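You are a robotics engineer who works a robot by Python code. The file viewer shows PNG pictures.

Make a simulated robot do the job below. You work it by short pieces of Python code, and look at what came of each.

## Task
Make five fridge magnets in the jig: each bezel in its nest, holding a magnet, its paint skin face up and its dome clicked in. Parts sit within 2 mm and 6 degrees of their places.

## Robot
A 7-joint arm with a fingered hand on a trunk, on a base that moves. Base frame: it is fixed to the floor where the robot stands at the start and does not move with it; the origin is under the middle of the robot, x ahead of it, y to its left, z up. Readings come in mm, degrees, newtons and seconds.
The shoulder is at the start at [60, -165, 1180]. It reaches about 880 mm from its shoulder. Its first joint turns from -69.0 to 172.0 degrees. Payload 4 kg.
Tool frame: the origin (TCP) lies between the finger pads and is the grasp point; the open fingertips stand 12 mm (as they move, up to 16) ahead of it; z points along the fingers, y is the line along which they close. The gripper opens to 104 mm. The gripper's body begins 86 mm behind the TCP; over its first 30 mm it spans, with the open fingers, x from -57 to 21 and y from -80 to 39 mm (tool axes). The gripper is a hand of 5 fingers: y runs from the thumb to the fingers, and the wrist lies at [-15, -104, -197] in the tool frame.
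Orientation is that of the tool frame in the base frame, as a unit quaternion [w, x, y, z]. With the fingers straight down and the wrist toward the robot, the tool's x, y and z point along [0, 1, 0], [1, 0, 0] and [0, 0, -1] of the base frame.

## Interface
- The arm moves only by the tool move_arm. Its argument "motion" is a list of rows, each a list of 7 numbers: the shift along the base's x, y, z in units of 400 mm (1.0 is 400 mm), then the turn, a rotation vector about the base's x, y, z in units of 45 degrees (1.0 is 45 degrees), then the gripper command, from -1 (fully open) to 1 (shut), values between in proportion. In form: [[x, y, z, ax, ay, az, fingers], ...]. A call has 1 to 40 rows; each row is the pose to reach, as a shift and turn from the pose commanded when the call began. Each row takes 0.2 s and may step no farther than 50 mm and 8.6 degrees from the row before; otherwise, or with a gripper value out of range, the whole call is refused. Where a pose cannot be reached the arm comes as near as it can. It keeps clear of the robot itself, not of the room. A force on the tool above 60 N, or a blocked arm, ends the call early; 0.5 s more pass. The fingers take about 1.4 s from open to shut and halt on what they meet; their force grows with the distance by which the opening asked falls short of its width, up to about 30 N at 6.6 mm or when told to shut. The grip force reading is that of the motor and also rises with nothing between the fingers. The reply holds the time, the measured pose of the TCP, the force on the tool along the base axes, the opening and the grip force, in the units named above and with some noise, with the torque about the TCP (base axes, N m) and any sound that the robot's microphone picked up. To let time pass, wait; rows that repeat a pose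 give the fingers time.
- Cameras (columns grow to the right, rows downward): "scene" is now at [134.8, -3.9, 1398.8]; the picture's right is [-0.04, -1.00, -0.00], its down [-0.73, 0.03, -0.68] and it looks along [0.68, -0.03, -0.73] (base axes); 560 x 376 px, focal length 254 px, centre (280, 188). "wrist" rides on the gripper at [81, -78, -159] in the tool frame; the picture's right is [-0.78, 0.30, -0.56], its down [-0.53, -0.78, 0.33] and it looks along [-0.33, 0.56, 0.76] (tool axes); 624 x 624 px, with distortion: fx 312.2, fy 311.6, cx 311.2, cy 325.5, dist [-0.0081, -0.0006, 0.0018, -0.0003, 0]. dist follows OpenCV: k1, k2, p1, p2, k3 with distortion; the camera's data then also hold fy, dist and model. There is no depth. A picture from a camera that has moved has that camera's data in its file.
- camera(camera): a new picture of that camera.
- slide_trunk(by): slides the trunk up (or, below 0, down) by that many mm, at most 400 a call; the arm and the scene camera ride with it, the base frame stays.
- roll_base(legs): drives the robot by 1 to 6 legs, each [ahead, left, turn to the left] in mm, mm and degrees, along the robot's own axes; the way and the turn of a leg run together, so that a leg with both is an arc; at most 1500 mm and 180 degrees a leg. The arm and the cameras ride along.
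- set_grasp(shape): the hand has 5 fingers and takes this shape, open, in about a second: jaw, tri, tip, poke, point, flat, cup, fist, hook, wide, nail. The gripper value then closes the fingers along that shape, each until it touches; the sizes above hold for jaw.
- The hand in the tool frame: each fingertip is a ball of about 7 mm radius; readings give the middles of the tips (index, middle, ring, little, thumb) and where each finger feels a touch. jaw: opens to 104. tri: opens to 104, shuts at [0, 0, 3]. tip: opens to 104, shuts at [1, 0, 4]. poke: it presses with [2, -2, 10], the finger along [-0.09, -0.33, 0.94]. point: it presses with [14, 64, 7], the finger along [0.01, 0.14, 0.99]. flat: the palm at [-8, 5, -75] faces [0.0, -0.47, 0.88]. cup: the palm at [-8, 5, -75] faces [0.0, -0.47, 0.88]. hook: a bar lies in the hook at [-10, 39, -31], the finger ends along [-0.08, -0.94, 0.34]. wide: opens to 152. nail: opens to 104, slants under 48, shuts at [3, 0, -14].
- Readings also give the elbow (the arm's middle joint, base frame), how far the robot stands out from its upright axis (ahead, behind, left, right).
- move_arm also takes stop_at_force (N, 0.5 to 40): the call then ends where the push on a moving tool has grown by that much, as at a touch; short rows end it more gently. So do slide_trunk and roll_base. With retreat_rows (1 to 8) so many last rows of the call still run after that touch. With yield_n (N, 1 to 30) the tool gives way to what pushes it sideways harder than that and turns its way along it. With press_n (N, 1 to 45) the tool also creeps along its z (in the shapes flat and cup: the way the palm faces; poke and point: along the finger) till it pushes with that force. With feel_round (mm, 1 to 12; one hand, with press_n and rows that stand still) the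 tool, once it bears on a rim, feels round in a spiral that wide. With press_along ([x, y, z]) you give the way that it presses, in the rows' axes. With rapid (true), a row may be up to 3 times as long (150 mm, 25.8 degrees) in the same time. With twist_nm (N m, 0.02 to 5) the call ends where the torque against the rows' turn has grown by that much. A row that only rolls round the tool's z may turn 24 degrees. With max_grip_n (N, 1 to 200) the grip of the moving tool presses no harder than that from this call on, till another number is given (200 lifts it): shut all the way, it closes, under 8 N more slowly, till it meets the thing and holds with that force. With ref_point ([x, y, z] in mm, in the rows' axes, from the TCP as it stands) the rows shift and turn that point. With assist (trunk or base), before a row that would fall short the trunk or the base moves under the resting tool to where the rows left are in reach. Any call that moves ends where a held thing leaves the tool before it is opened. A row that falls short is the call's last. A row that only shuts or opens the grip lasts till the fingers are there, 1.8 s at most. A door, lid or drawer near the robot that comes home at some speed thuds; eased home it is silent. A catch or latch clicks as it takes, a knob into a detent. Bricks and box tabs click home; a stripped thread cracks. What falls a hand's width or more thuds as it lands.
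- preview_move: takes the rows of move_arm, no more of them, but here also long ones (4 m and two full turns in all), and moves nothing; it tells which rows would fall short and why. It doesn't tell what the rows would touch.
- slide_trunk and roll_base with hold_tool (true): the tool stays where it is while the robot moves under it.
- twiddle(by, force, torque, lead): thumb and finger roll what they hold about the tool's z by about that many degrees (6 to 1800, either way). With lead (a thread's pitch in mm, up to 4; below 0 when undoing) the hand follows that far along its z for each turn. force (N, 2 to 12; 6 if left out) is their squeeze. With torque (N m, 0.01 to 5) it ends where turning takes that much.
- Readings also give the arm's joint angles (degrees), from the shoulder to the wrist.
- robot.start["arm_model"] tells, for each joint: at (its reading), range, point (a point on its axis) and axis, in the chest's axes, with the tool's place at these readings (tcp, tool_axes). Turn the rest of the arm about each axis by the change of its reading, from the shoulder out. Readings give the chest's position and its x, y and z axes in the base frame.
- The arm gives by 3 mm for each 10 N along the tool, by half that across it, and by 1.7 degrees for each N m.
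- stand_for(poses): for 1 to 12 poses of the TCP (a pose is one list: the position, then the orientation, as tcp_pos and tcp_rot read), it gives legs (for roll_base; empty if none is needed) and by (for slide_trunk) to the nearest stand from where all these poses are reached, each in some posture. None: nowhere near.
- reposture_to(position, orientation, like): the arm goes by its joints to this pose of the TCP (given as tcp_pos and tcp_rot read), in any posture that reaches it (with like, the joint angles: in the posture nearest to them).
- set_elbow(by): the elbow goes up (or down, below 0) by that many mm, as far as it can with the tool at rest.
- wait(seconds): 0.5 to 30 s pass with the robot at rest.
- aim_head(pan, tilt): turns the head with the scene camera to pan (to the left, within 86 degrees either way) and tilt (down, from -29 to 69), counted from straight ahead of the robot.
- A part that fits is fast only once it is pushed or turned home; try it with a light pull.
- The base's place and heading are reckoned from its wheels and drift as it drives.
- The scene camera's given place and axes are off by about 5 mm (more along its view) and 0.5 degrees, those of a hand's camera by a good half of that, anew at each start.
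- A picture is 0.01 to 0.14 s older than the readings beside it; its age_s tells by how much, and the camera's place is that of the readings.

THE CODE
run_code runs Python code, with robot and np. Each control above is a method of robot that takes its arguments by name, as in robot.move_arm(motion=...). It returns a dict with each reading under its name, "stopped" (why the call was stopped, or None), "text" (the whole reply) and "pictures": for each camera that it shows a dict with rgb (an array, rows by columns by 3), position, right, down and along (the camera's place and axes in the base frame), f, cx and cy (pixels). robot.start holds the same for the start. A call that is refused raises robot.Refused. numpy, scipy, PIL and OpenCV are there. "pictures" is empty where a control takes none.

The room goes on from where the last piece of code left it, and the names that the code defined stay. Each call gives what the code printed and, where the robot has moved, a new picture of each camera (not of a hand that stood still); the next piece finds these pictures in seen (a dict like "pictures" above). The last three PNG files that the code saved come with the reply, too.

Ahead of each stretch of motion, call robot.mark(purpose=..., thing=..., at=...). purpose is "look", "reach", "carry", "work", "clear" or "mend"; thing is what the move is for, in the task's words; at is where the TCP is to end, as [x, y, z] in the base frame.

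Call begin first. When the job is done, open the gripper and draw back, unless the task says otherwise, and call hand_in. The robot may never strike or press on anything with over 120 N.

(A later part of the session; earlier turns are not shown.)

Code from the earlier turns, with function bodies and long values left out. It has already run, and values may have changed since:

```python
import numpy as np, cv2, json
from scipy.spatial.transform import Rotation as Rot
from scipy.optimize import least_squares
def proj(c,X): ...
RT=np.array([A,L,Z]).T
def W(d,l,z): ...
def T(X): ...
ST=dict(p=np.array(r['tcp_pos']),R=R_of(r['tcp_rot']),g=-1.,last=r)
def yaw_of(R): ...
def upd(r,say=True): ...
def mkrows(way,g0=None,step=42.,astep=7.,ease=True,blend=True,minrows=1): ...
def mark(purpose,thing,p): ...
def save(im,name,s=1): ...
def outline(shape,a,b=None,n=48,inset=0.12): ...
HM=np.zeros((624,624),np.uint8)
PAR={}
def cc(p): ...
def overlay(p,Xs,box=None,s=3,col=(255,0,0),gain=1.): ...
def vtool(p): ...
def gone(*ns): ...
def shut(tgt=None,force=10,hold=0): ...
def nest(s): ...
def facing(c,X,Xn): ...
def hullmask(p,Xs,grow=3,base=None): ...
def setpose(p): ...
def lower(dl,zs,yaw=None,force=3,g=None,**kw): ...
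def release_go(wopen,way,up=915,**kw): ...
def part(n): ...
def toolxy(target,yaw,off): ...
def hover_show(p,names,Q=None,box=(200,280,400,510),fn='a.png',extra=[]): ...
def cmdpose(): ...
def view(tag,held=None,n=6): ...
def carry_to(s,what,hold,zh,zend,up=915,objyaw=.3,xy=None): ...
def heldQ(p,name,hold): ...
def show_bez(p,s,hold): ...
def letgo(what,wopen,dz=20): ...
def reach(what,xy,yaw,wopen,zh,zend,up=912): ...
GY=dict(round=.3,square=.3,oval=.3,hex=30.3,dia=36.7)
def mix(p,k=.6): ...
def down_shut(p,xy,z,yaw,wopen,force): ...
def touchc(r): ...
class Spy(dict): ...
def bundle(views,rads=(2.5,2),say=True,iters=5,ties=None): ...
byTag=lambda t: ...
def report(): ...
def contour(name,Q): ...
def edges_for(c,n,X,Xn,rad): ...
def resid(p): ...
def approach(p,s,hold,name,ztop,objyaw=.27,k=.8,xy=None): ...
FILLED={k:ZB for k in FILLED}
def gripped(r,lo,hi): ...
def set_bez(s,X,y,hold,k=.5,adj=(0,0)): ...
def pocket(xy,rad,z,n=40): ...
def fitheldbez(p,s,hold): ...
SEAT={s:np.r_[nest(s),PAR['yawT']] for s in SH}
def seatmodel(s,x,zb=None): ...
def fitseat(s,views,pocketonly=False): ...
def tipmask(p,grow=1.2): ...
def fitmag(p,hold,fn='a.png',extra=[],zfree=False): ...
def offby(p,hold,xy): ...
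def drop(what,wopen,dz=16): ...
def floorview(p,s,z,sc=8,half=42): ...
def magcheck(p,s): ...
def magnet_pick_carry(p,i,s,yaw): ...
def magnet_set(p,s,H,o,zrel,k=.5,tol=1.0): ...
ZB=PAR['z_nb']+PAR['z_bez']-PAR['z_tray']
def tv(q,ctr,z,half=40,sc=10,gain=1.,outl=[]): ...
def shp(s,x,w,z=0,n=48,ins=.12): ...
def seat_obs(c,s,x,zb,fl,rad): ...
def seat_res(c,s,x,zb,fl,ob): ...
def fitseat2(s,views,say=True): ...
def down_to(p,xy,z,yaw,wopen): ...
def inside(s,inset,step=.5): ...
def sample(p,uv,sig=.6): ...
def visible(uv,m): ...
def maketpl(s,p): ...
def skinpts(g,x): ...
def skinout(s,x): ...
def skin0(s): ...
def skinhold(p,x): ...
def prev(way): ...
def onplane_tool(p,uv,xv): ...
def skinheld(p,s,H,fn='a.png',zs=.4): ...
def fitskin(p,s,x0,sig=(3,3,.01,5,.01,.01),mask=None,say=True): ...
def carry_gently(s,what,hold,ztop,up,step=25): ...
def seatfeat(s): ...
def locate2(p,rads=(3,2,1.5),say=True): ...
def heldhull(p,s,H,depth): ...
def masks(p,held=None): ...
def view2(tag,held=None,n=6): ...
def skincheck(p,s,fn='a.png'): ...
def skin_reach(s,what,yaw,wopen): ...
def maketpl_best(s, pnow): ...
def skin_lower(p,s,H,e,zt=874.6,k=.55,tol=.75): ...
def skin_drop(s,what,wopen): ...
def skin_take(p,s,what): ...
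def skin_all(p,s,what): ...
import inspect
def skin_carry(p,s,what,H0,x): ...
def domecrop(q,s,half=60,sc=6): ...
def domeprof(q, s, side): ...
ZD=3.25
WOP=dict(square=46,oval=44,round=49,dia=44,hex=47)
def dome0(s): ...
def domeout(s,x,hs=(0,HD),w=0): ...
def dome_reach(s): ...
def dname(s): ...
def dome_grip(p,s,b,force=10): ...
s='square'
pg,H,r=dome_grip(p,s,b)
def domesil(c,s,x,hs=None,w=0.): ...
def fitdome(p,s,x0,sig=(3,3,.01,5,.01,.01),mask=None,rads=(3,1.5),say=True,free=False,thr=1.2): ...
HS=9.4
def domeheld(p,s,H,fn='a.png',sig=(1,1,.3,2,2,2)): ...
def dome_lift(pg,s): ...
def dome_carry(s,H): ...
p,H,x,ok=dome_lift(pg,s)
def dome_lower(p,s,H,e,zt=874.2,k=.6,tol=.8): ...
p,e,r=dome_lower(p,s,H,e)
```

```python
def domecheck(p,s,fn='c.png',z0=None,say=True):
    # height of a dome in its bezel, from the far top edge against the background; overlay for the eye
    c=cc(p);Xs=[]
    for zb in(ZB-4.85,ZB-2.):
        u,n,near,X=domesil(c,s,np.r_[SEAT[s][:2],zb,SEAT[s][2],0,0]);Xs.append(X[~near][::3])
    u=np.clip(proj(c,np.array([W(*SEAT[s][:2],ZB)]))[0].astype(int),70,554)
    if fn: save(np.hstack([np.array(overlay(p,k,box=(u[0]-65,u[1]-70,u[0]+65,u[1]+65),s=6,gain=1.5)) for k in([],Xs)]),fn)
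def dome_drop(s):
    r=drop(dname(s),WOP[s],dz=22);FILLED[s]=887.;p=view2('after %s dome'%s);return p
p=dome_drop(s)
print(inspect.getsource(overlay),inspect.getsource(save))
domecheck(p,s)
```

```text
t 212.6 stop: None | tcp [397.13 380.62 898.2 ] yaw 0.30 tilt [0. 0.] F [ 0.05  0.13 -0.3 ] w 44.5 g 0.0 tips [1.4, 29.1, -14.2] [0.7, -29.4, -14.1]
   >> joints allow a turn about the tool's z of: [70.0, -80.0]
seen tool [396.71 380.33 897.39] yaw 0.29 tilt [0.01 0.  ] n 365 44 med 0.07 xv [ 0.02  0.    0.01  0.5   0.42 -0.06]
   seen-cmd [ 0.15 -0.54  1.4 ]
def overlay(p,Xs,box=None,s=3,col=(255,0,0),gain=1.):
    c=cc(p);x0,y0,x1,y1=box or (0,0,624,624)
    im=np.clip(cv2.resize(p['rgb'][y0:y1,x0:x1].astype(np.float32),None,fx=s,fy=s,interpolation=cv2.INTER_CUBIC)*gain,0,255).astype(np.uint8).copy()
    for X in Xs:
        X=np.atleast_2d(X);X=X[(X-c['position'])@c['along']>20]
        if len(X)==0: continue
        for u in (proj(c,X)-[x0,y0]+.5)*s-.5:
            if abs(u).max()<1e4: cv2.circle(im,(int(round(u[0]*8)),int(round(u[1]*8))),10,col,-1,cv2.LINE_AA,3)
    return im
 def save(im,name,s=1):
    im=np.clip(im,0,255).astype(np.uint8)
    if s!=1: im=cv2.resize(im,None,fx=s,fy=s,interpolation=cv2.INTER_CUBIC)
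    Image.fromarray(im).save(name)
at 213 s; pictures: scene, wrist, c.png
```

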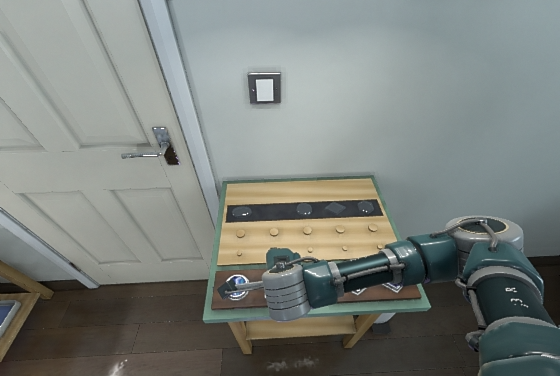

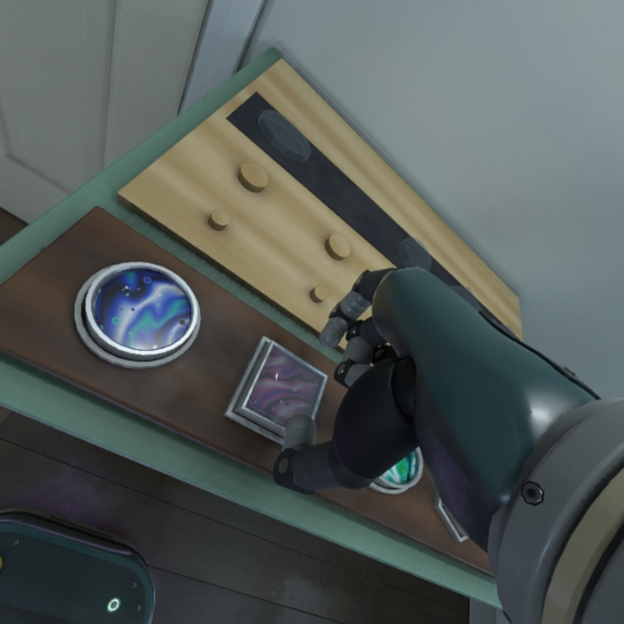

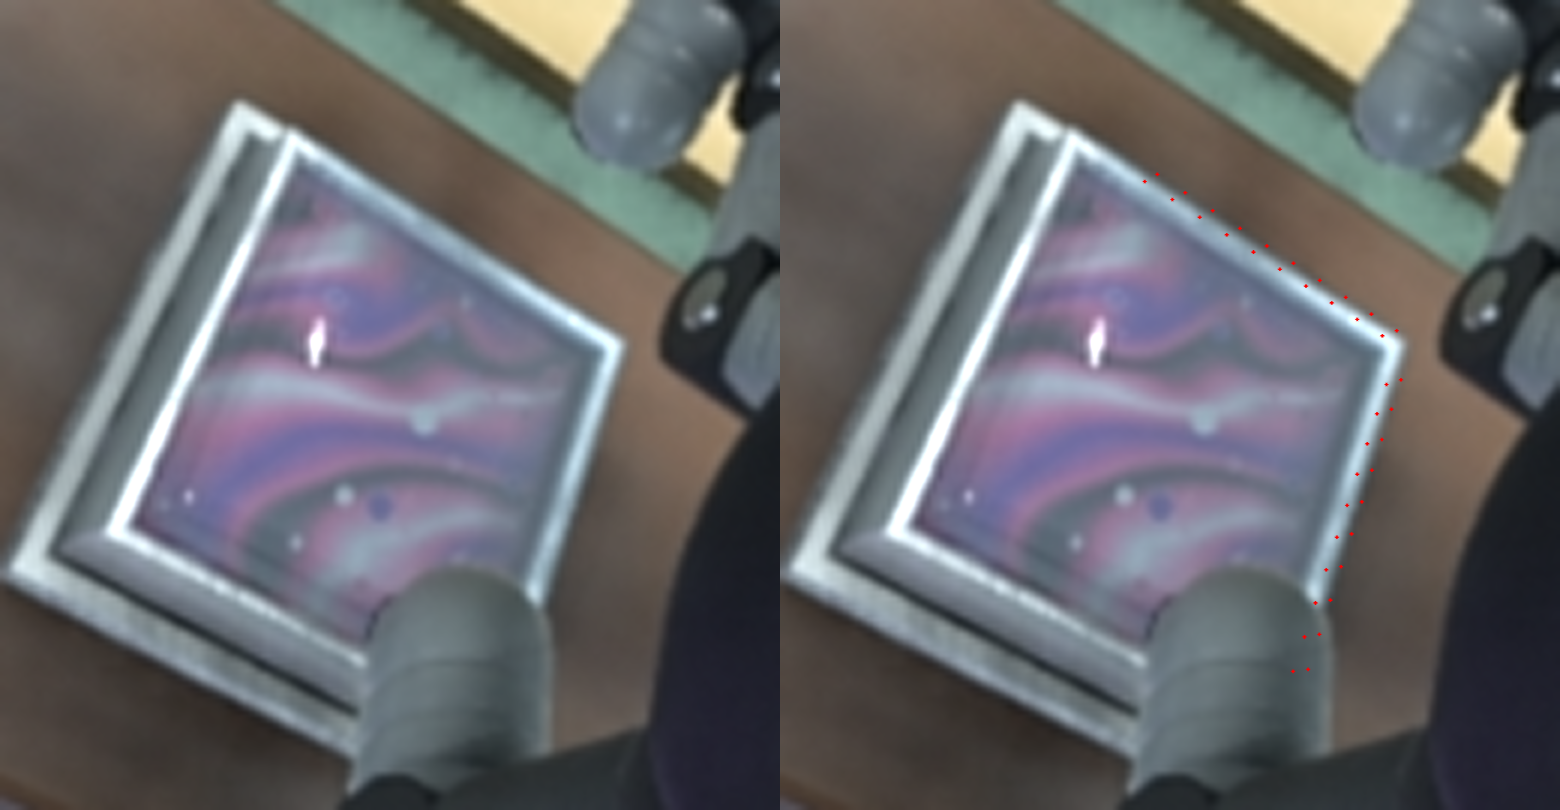

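```python
def dome_grip(p,s,b,force=10):
    yaw=GY[s];x=fitdome(p,s,np.r_[dome0(s),0,0],mask=p['mask2'])
    if np.linalg.norm(x[:2]-part('dome_'+s))>1.2 or np.linalg.norm(T(ST['p'])[:2]-b)>3.5: print('HALT');return p,None
    r=down_to(p,b,PAR['z_mat']-ZD,yaw,WOP[s])
    p=view2('at %s dome'%s);x=fitdome(p,s,np.r_[dome0(s),0,0],mask=p['mask2']);h=skinhold(p,x)[0];print('dome in tool',h)
    t,Rm=vtool(p);err=h-[.3,-.3,-ZD-.3];tgt=None
    if abs(err[2])>1.1 or np.linalg.norm(err[:2])>1.6: tgt=T(t+Rm@(err*[.6,.6,.85]));setpose(p)
    r=shut(tgt,force);gone('dome_'+s,'domeb_'+s)
    H=(np.array([.3,-.3,-ZD]),PAR['yawT']-yaw_of(ST['R']))
    pg=view2('gripped %s dome'%s,(s,H,(0,10)))
    x=fitdome(pg,s,np.r_[dome0(s),0,0],mask=HM|tipmask(pg,1.5));H=skinhold(pg,x);print('hold',H)
    save(overlay(pg,[domesil(cc(pg),s,x)[3]],box=(215,310,375,480),s=6,gain=2.2),'a.png')
    return pg,(r if gripped(r,37,52) and -5.6<H[0][2]<-2 else None)
s='oval';p,b=dome_reach(s);pg,r=dome_grip(p,s,b)
```

```text
t 214.7 stop: None | tcp [638.06 480.02 873.2 ] yaw 0.30 tilt [0. 0.] F [ 0.22 -0.23  0.8 ] w 43.5 g 0.0 tips [0.8, 29.2, -14.2] [0.7, -29.4, -14.1]
   >> joints allow a turn about the tool's z of: [60.0, -50.0]
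seen tool [637.44 480.65 873.32] yaw 0.19 tilt [-0.08  0.04] n 162 0 med 0.11 xv [-0.08 -0.02  0.13 -0.27 -0.67 -0.1 ]
   seen-cmd [ 0.37 -0.67  1.37]
[637.54 481.02]
dome oval [637.15 481.54 860.25   0.55   0.    -0.  ] n 66 near 37 med 0.12
t 215.7 stop: None | tcp [637.38 481.69 857.3 ] yaw 0.30 tilt [0. 0.] F [0.   0.22 0.  ] w 43.5 g 0.1 tips [0.8, 29.2, -14.2] [0.7, -29.4, -14.1]
   >> joints allow a turn about the tool's z of: [60.0, -40.0]
seen tool [637.12 481.94 856.88] yaw 0.18 tilt [-0.1   0.02] n 151 0 med 0.11 xv [-0.09 -0.02  0.08 -0.2   0.08 -0.38]
   seen-cmd [-0.23  0.49  0.74]
dome oval [636.87 481.45 860.25  -0.73   0.    -0.  ] n 47 near 34 med 0.08
dome in tool [-0.48 -0.25 -3.36]
t 216.8 stop: None | tcp [637.38 481.69 857.6 ] yaw 0.30 tilt [0. 0.] F [-0.09  0.18  1.1 ] w 34.9 g 9.8 tips [2.6, 24.0, -14.7] [0.9, -25.2, -14.7]
   >> mean force: [-0.09, 0.15, 0.04]
   >> touch: [[-1.5, 19.3, -10.2], -, -, -, [-1.1, -21.0, -9.0]]
   >> joints allow a turn about the tool's z of: [60.0, -40.0]
seen tool [636.87 481.97 857.27] yaw 0.21 tilt [-0.08  0.  ] n 133 0 med 0.07 xv [-0.07 -0.01  0.04 -0.3   0.3  -0.54]
   seen-cmd [-0.42  1.02  1.18]
dome oval [636.34 481.21 860.25  -1.31   0.    -0.  ] n 47 near 33 med 0.10
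hold (array([-0.76, -0.52, -2.97]), np.float64(-1.5252692764685158))
at 217 s; pictures: scene, wrist, a.png
```

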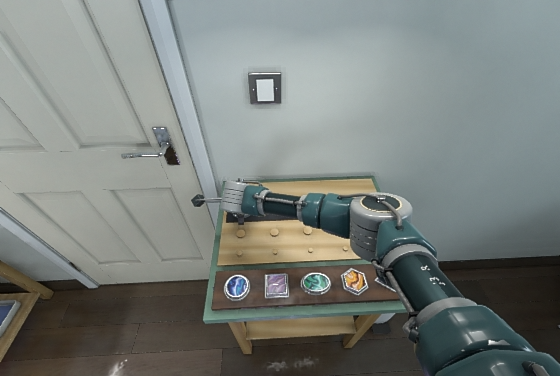

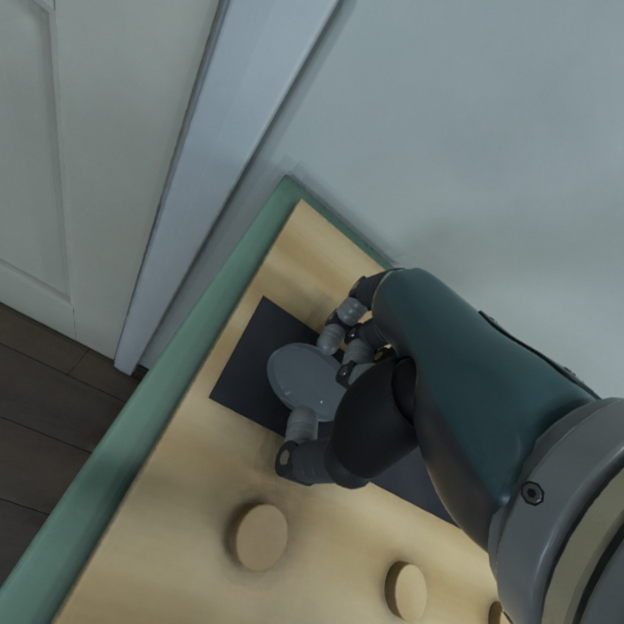

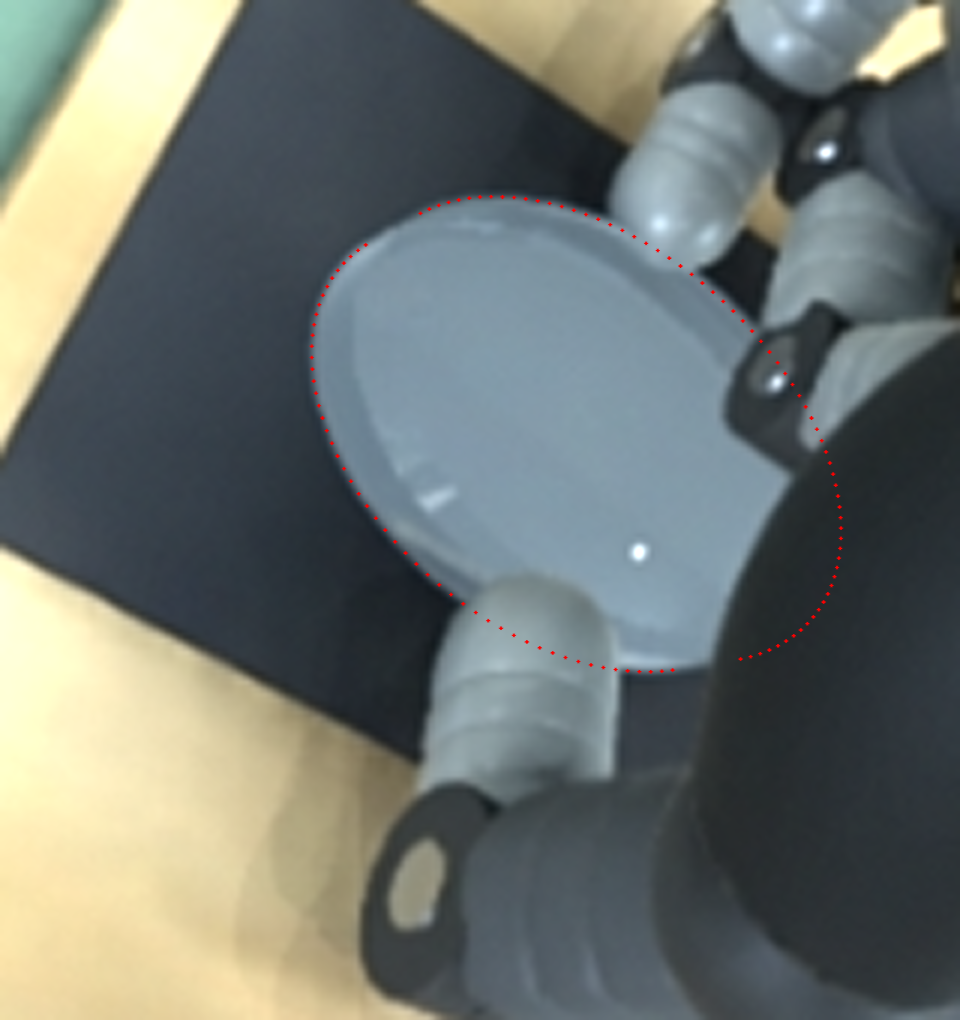

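```python
SEAT['oval']=np.array([395.65,279.9,1.2])
def dome_lift(pg,s):
    qa=byTag('at %s dome'%s);d0=np.r_[dome0(s),0,0]
    bias=fitdome(qa,s,d0,mask=qa['mask2'],say=False)-d0
    x=fitdome(pg,s,d0,mask=HM|tipmask(pg,1.5),say=False)-bias*.8;H=skinhold(pg,x);print('bias',bias,'hold',H)
    n=toolxy(SEAT[s][:2],SEAT[s][2]-H[1],H[0]);mark('carry',dname(s),(n[0],n[1],874.3))
    r=upd(robot.move_arm(motion=[[0.,0,z/400,0,0,0,1.] for z in(3,11,20,27,30)]))
    p=view2('%s dome lifted'%s,(s,H,(0,10)));x,e,x0=domeheld(p,s,H,'b.png')
    ok=r['stopped'] is None and abs(x[4:]).max()<4 and np.linalg.norm((x-x0)[:3])<1.
    return p,H,x,ok
def dome_all(pg,s):
    p,H,x,ok=dome_lift(pg,s)
    if not ok: print('HALT after lift');return p,H,None
    p,e=dome_carry(s,H)
    if p is None or np.linalg.norm(e[:2])>3.5: print('HALT after carry');return p,H,e
    p,e,r=dome_lower(p,s,H,e);return p,H,e
p,H,e=dome_all(pg,s)
```

```text
bias [-0.37 -0.16  0.   -1.01  0.   -0.  ] hold (array([-0.63, -0.23, -2.97]), np.float64(-0.7178944773748818))
t 218.2 stop: None | tcp [637.73 481.42 887.8 ] yaw 0.30 tilt [0. 0.] F [-0.13  0.27 -0.5 ] w 34.1 g 9.9 tips [2.6, 24.0, -14.7] [2.2, -26.3, -14.2]
   >> touch: [[-0.2, 19.3, -11.5], -, -, -, [0.5, -20.8, -8.4]]
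   >> joints allow a turn about the tool's z of: [60.0, -100.0]
seen tool [637.48 481.88 887.24] yaw 0.17 tilt [-0.03  0.01] n 138 0 med 0.09 xv [-0.09 -0.01  0.07 -0.38  0.54 -0.84]
   seen-cmd [-0.36  1.14  1.38]
dome oval [637.17 481.72 890.15   0.03   0.72  -0.06] n 40 near 33 med 0.08
   moved in hand [-0.1   0.46 -0.06  0.58  0.72 -0.06] | off (by hold) [241.61 201.35  -1.75] bottom z 890.21
t 221.3 stop: None | tcp [394.49 281.6  881.1 ] yaw 2.30 tilt [ 0.23 -0.28] F [ 0.98  0.02 -0.6 ] w 33.8 g 10.3 tips [3.0, 24.6, -12.7] [2.1, -26.2, -15.1]
   >> touch: [[-0.4, 19.8, -10.3], -, -, -, [-0.7, -20.5, -9.6]]
   >> joints allow a turn about the tool's z of: [80.0, -70.0]
seen tool [396.01 280.73 881.29] yaw 2.19 tilt [ 0.12 -0.21] n 354 39 med 0.13 xv [-0.03 -0.06  0.09  1.36 -0.2   0.03]
   seen-cmd [0.37 0.28 0.28]
dome oval [395.7  280.3  884.22   3.29  -0.76   0.4 ] n 38 near 29 med 0.11
   moved in hand [-0.09  0.18 -0.05  1.81 -0.76  0.4 ] | off (by hold) [0.14 0.22 0.28] bottom z 884.27
t 222.2 stop: None | tcp [396.09 281.03 873.9 ] yaw 2.30 tilt [ 0.08 -0.31] F [0.97 1.45 0.2 ] w 33.6 g 10.2 tips [3.0, 24.6, -12.7] [0.6, -25.7, -15.1]
   >> touch: [[-1.1, 19.4, -9.3], -, -, -, [-1.9, -20.3, -8.7]]
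   >> joints allow a turn about the tool's z of: [80.0, -70.0]
seen tool [395.42 280.65 874.28] yaw 2.17 tilt [ 0.01 -0.32] n 327 28 med 0.15 xv [-0.1   0.    0.01  0.13  0.39 -0.28]
   seen-cmd [0.21 0.21 0.25]
dome oval [396.04 279.21 877.34   0.24  -1.49   1.11] n 27 near 18 med 0.25
   moved in hand [ 0.82 -0.83  0.11 -1.2  -1.49  1.11] | off (by hold) [-0.43  0.14  0.24] bottom z 877.23
at 222 s; pictures: scene, wrist, b.png, a.png
```

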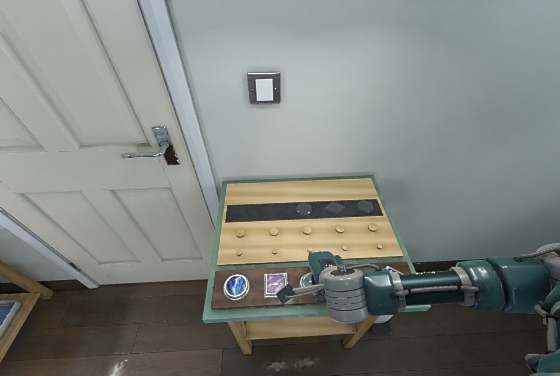

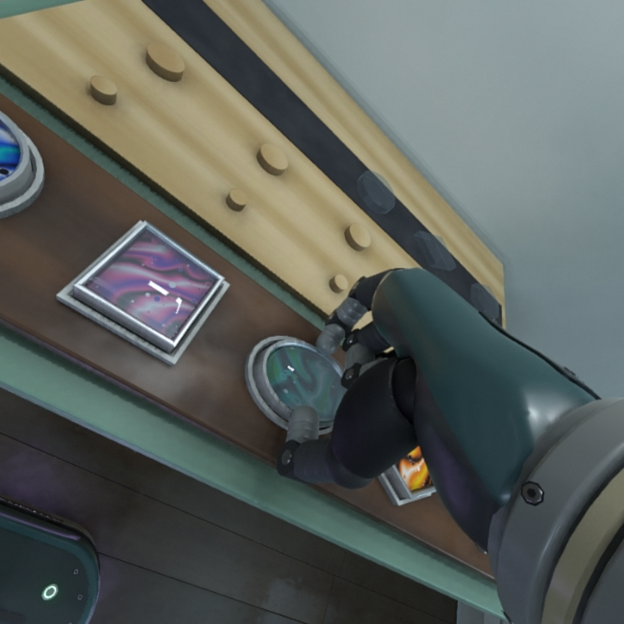

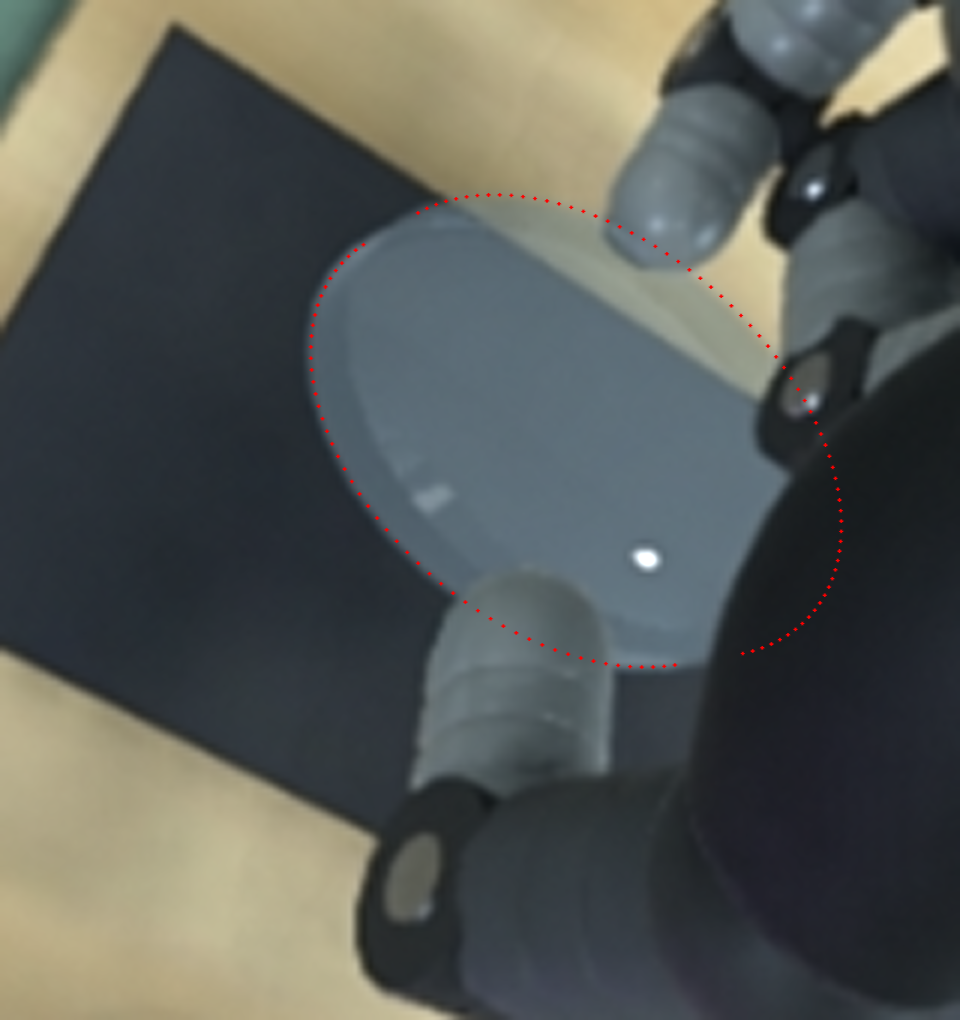

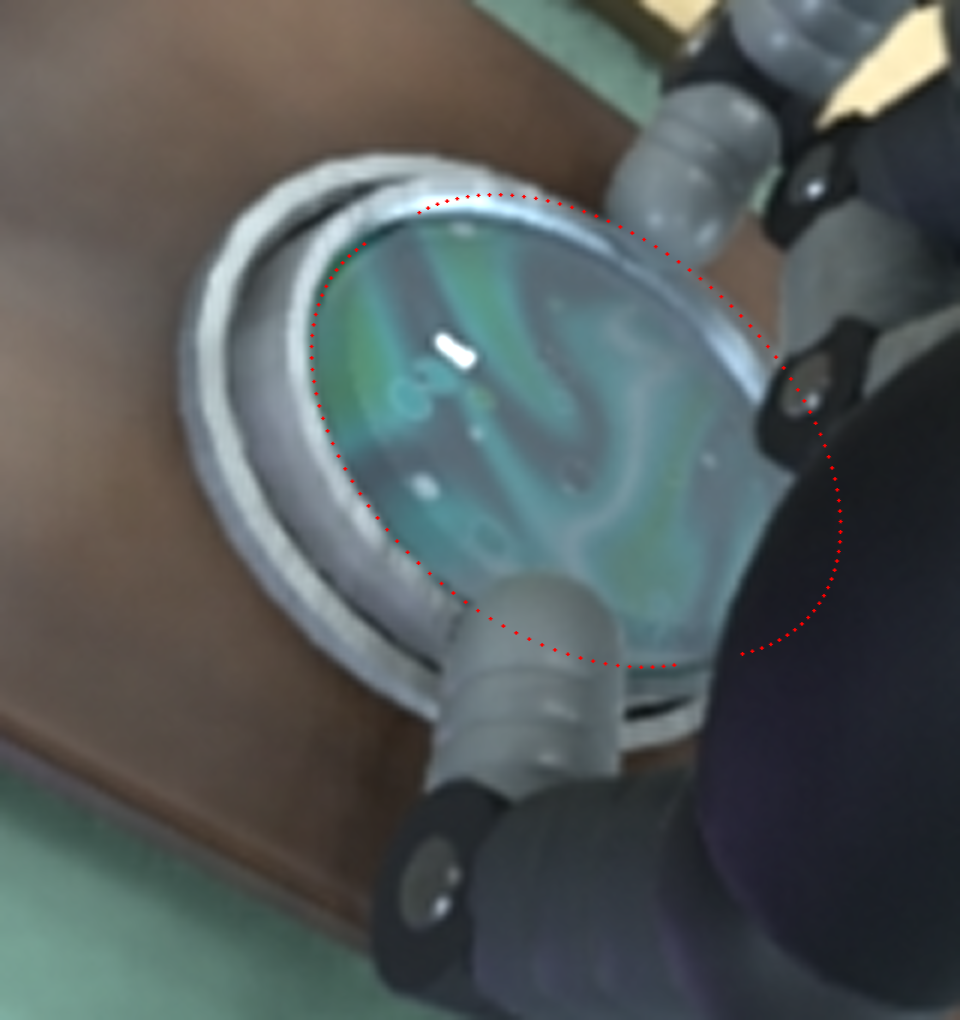

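```python
p=dome_drop(s);domecheck(p,s);domecheck(byTag('oval dome low'),'square','b.png')
```

```text
t 223.9 stop: None | tcp [395.86 280.81 896.6 ] yaw 2.30 tilt [ 0.08 -0.31] F [-1.43  0.21 -0.8 ] w 44.3 g 0.0 tips [0.9, 30.2, -14.0] [1.2, -29.3, -15.6]
   >> joints allow a turn about the tool's z of: [80.0, -70.0]
seen tool [395.68 280.89 896.92] yaw 2.20 tilt [ 0.06 -0.32] n 379 40 med 0.09 xv [-0.02  0.01 -0.    0.37 -0.47 -0.29]
   seen-cmd [0.36 0.2  1.32]
at 224 s; pictures: scene, wrist, c.png, b.png
```

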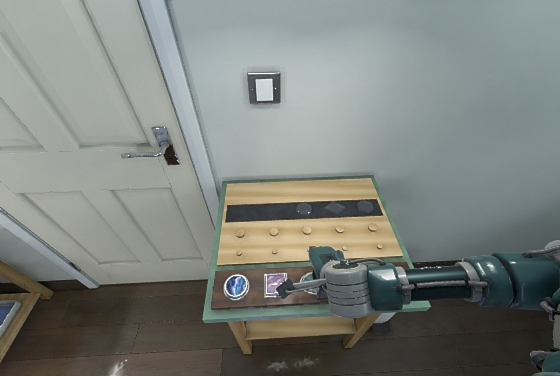

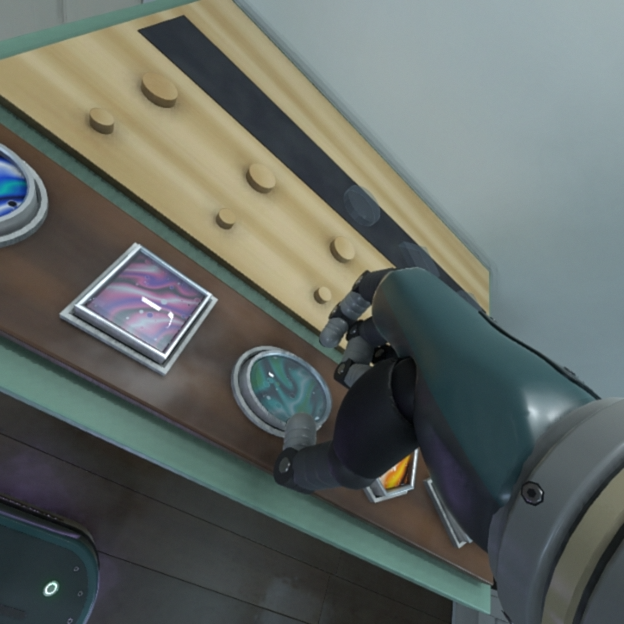

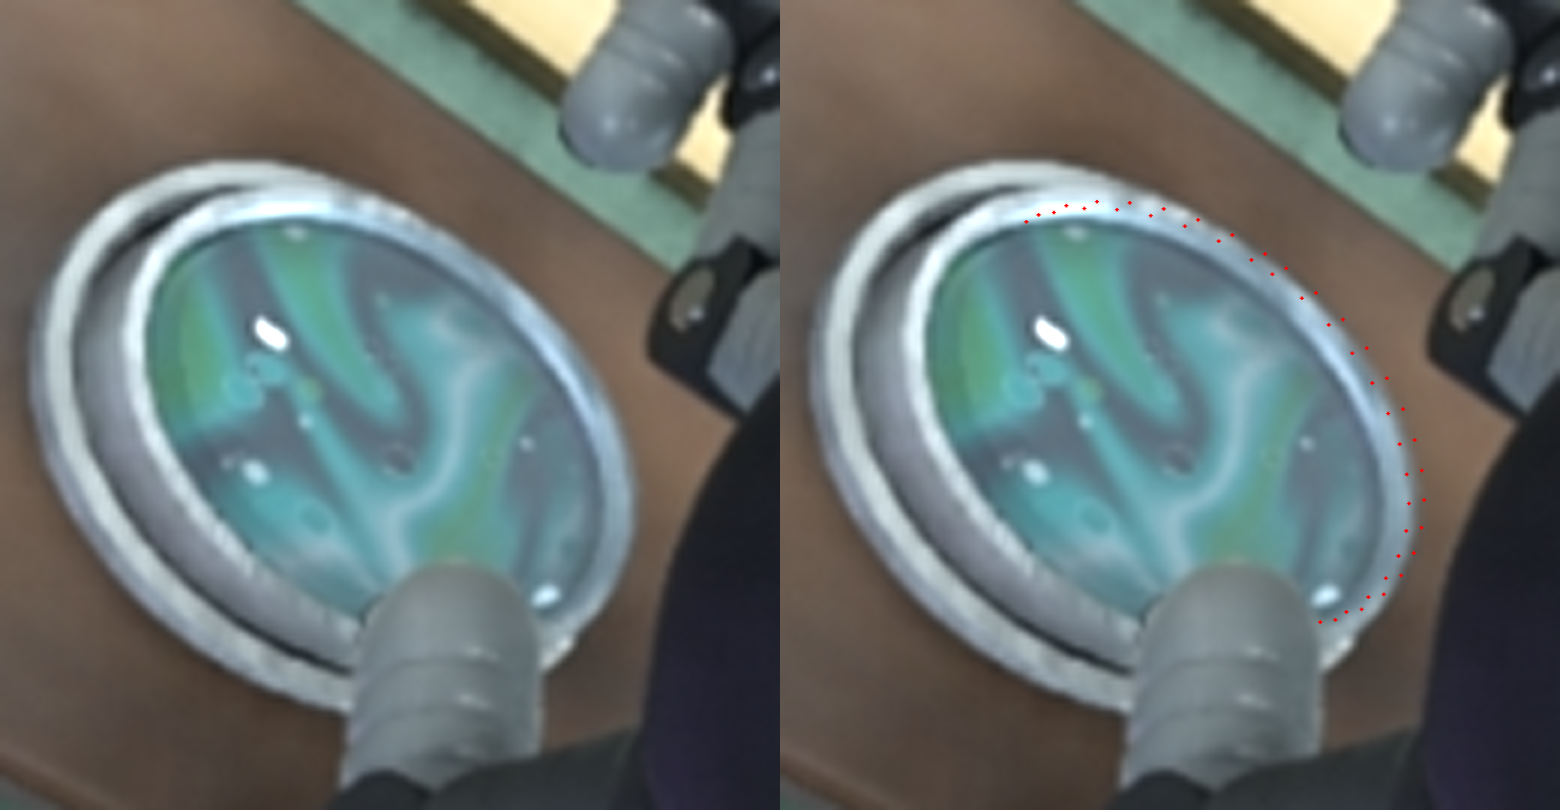

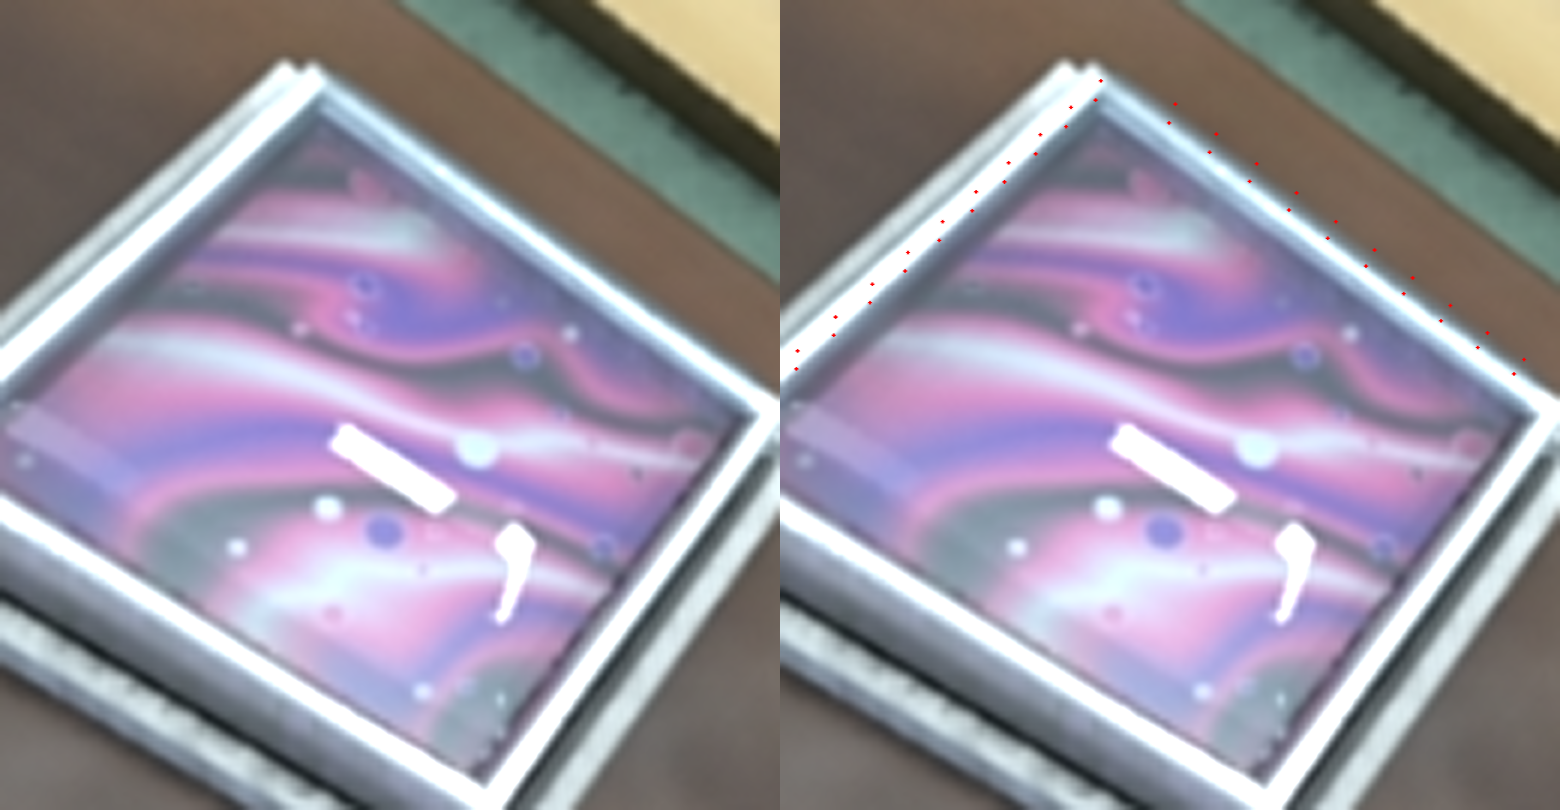

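```python
s='dia';p,b=dome_reach(s);pg,r=dome_grip(p,s,b);print(r is not None)
```

```text
t 226.7 stop: None | tcp [639.93 180.05 873.8 ] yaw 37.07 tilt [0.19 0.31] F [-0.13  0.27 -0.1 ] w 44.3 g 0.0 tips [0.9, 30.2, -14.0] [1.2, -29.3, -15.6]
   >> joints allow a turn about the tool's z of: [0.0, -60.0]
seen tool [638.47 180.72 873.61] yaw 36.99 tilt [0.1  0.45] n 300 0 med 0.14 xv [ 0.05 -0.01  0.08 -0.47  0.5  -0.64]
   seen-cmd [-0.87 -0.46  1.62]
[639.25 181.34]
dome dia [638.64 181.68 860.25   0.2    0.    -0.  ] n 67 near 41 med 0.09
t 227.6 stop: None | tcp [639.49 182.16 857.1 ] yaw 36.58 tilt [-0.03 -0.11] F [-0.27  0.1  -0.3 ] w 44.3 g 0.2 tips [0.9, 30.2, -14.0] [1.2, -29.3, -15.6]
   >> joints allow a turn about the tool's z of: [0.0, 0.0]
seen tool [638.98 182.75 856.88] yaw 36.53 tilt [-0.04 -0.01] n 270 0 med 0.18 xv [ 0.07 -0.    0.05 -0.1  -0.25 -0.36]
   seen-cmd [-0.91  1.08  0.88]
dome dia [638.49 181.6  860.25   0.03  -0.    -0.  ] n 41 near 36 med 0.12
dome in tool [-0.63 -1.08 -3.37]
t 228.9 stop: None | tcp [638.91 182.22 858.5 ] yaw 36.42 tilt [0. 0.] F [-0.22  0.    0.6 ] w 34.8 g 9.9 tips [1.8, 24.2, -14.0] [1.7, -26.2, -15.4]
   >> mean force: [0.1, 0.27, 0.22]
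   >> touch: [[-1.0, 20.5, -8.3], -, -, -, [-1.4, -21.1, -8.5]]
   >> joints allow a turn about the tool's z of: [0.0, 0.0]
seen tool [638.84 182.31 857.75] yaw 36.48 tilt [0.05 0.  ] n 254 0 med 0.20 xv [ 0.05  0.03 -0.06 -0.12  0.1  -0.03]
   seen-cmd [-1.23  0.13  1.65]
dome dia [638.73 181.53 860.25  -0.63  -0.    -0.  ] n 40 near 35 med 0.14
hold (array([-0.57, -0.55, -2.5 ]), np.float64(-37.10004611017943))
True
at 229 s; pictures: scene, wrist, a.png
```

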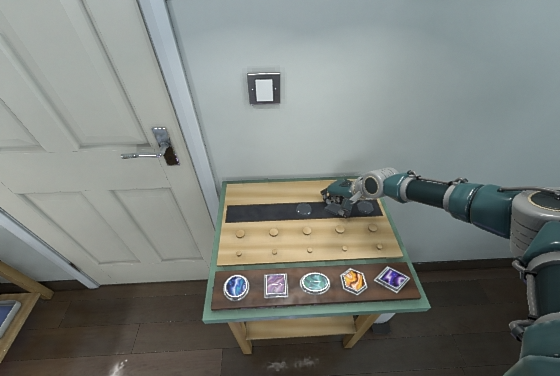

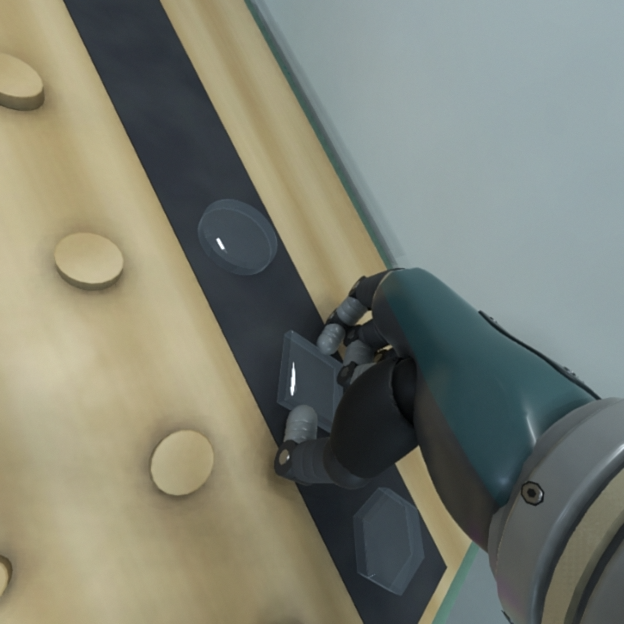

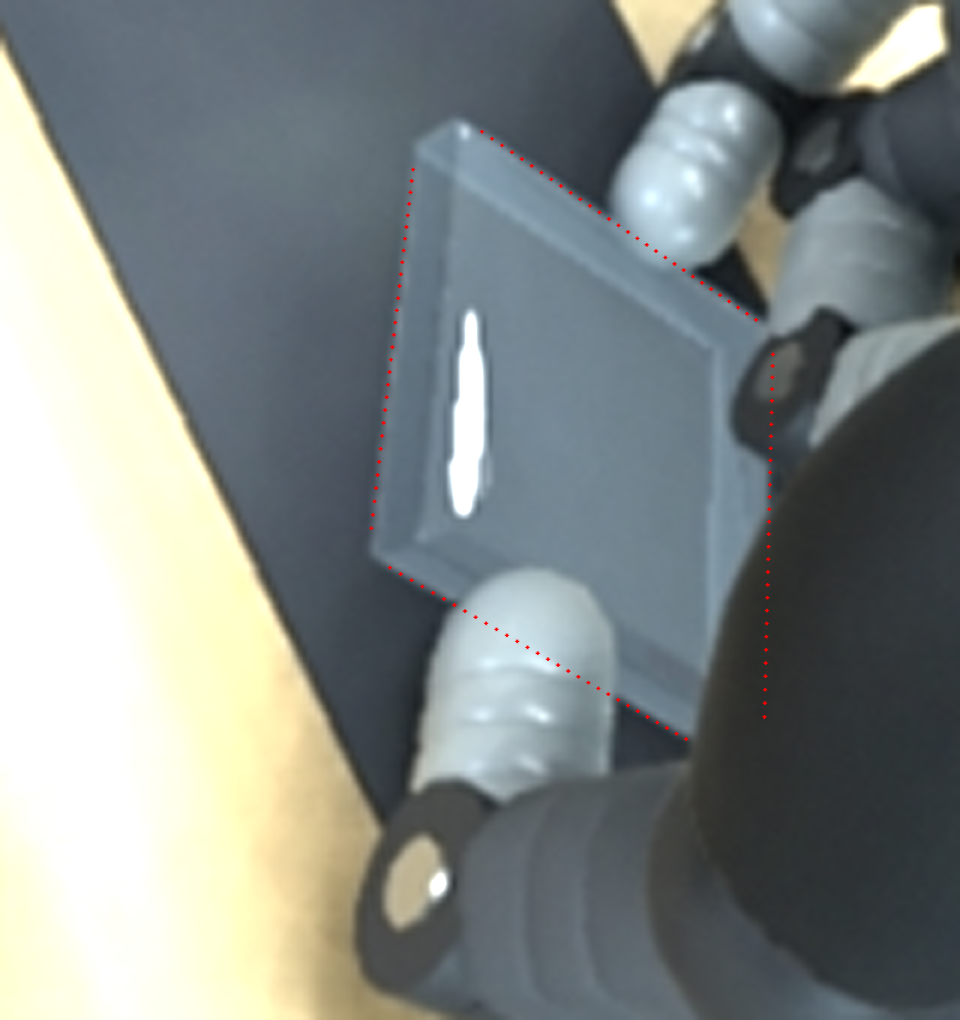

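```python
ST['p']=cmdpose()
tx=robot.preview_move(motion=mkrows([((639,182,888),36.6,None),((400,85,888),37.1,None),((396.5,80.6,874),37.1,None)]))['text'];print(tx[:200])
if tx.startswith('every row'): p,H,e=dome_all(pg,s)
```

```text
every row is in reach
fingertips at the last pose, as now bent (base frame): [[416.0, -90.0, 888.0], [392.0, -106.0, 928.0], [391.0, -123.0, 935.0], [393.0, -134.0, 941.0], [367.0, -100.0, 889.0]]
bias [-0.16 -0.04 -0.   -0.25 -0.   -0.  ] hold (array([-0.62, -0.42, -2.5 ]), np.float64(-36.89677621556953))
t 230.3 stop: None | tcp [639.63 182.34 888.1 ] yaw 36.42 tilt [0. 0.] F [-0.46 -0.44 -0.1 ] w 34.3 g 9.5 tips [1.8, 24.2, -14.0] [1.7, -26.2, -15.4]
   >> touch: [[-1.1, 20.0, -9.4], -, -, -, [-1.2, -20.6, -8.3]]
   >> joints allow a turn about the tool's z of: [0.0, -60.0]
seen tool [639.54 182.32 887.06] yaw 36.48 tilt [ 0.03 -0.03] n 285 0 med 0.14 xv [ 0.04  0.05 -0.04  0.04  0.07  0.37]
   seen-cmd [-0.53  0.15  0.97]
dome dia [639.58 181.13 889.48  -0.95  -2.34  -0.58] n 39 near 35 med 0.15
   moved in hand [ 0.03 -0.45 -0.09 -0.53 -2.34 -0.58] | off (by hold) [243.   100.92  -0.65] bottom z 889.56
t 233.9 stop: None | tcp [395.77  82.11 880.5 ] yaw 36.91 tilt [-0.25 -0.06] F [ 0.09 -0.18 -0.6 ] w 34.5 g 10.0 tips [1.8, 24.2, -14.0] [1.7, -26.2, -15.4]
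   >> touch: [[-1.0, 19.1, -8.8], -, -, -, [-0.6, -20.6, -8.3]]
   >> joints allow a turn about the tool's z of: [0.0, 0.0]
seen tool [395.72  81.65 881.6 ] yaw 36.87 tilt [-0.35  0.04] n 288 63 med 0.19 xv [-0.02 -0.05  0.06  1.01  0.11 -0.31]
   seen-cmd [-0.79  0.22  0.59]
dome dia [395.71  80.59 884.04   0.34  -1.2   -1.21] n 42 near 35 med 0.11
   moved in hand [-0.01 -0.36 -0.03  0.36 -1.2  -1.21] | off (by hold) [-0.84  0.28 -0.26] bottom z 884.07
t 234.9 stop: None | tcp [397.06  81.95 872.3 ] yaw 36.91 tilt [-0.33  0.08] F [ 0.12 -0.49  1.1 ] w 34.5 g 10.3 tips [1.8, 24.2, -14.0] [1.7, -26.2, -15.4]
   >> touch: [[-0.9, 18.6, -9.0], -, -, -, [-1.5, -21.3, -9.1]]
   >> joints allow a turn about the tool's z of: [0.0, 0.0]
seen tool [397.7   81.13 873.25] yaw 36.89 tilt [-0.33  0.06] n 284 45 med 0.20 xv [-0.02  0.02  0.07  0.81 -0.02 -0.16]
   seen-cmd [ 0.58 -0.19 -0.31]
dome dia [397.27  80.8  875.69   1.37  -2.82   1.11] n 14 near 6 med 0.09
   moved in hand [-0.35  0.45 -0.09  1.38 -2.82  1.11] | off (by hold) [ 1.07 -0.31 -0.24] bottom z 875.77
at 235 s; pictures: scene, wrist, b.png, a.png
```

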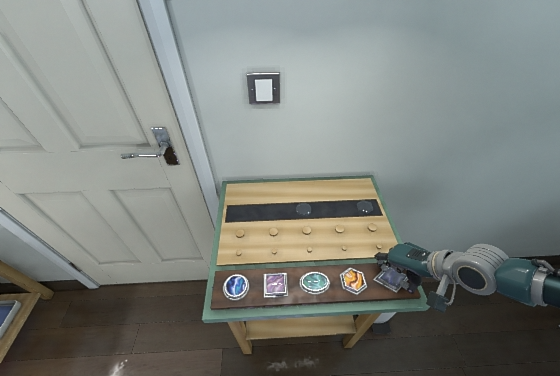

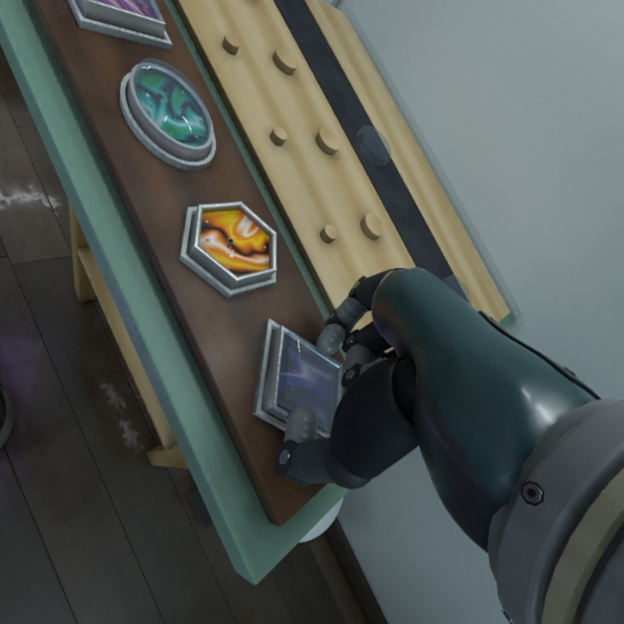

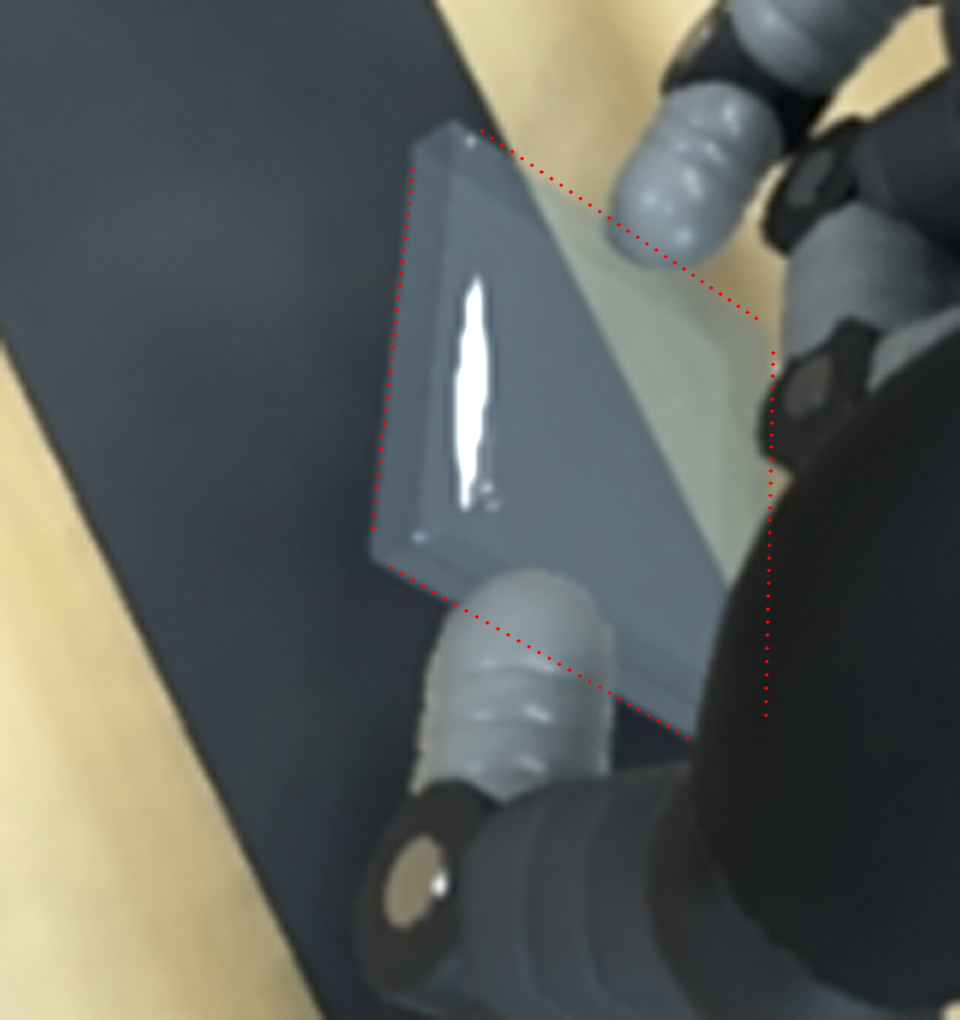

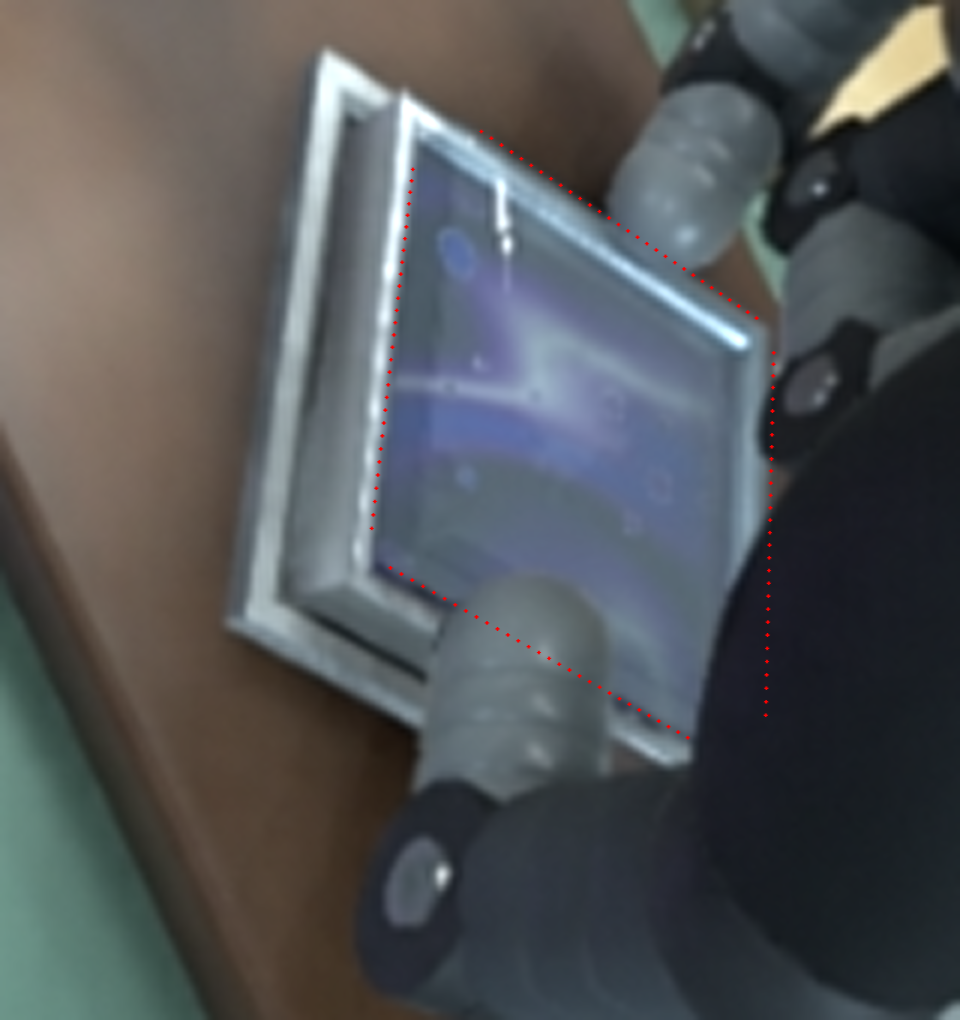

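```python
p=dome_drop(s);domecheck(p,s);domecheck(byTag('dia dome low'),'oval','b.png')
```

```text
t 236.6 stop: None | tcp [397.08  80.52 895.6 ] yaw 36.91 tilt [-0.25 -0.06] F [-1.12  0.02  0.5 ] w 43.1 g 0.1 tips [0.8, 28.6, -13.8] [1.2, -29.1, -13.7]
   >> joints allow a turn about the tool's z of: [0.0, 0.0]
seen tool [397.19  81.49 895.51] yaw 36.85 tilt [-0.26  0.  ] n 282 73 med 0.15 xv [-0.03  0.07  0.06 -0.17 -0.11  0.26]
   seen-cmd [ 0.17  0.6  -0.55]
at 237 s; pictures: scene, wrist, c.png, b.png
```

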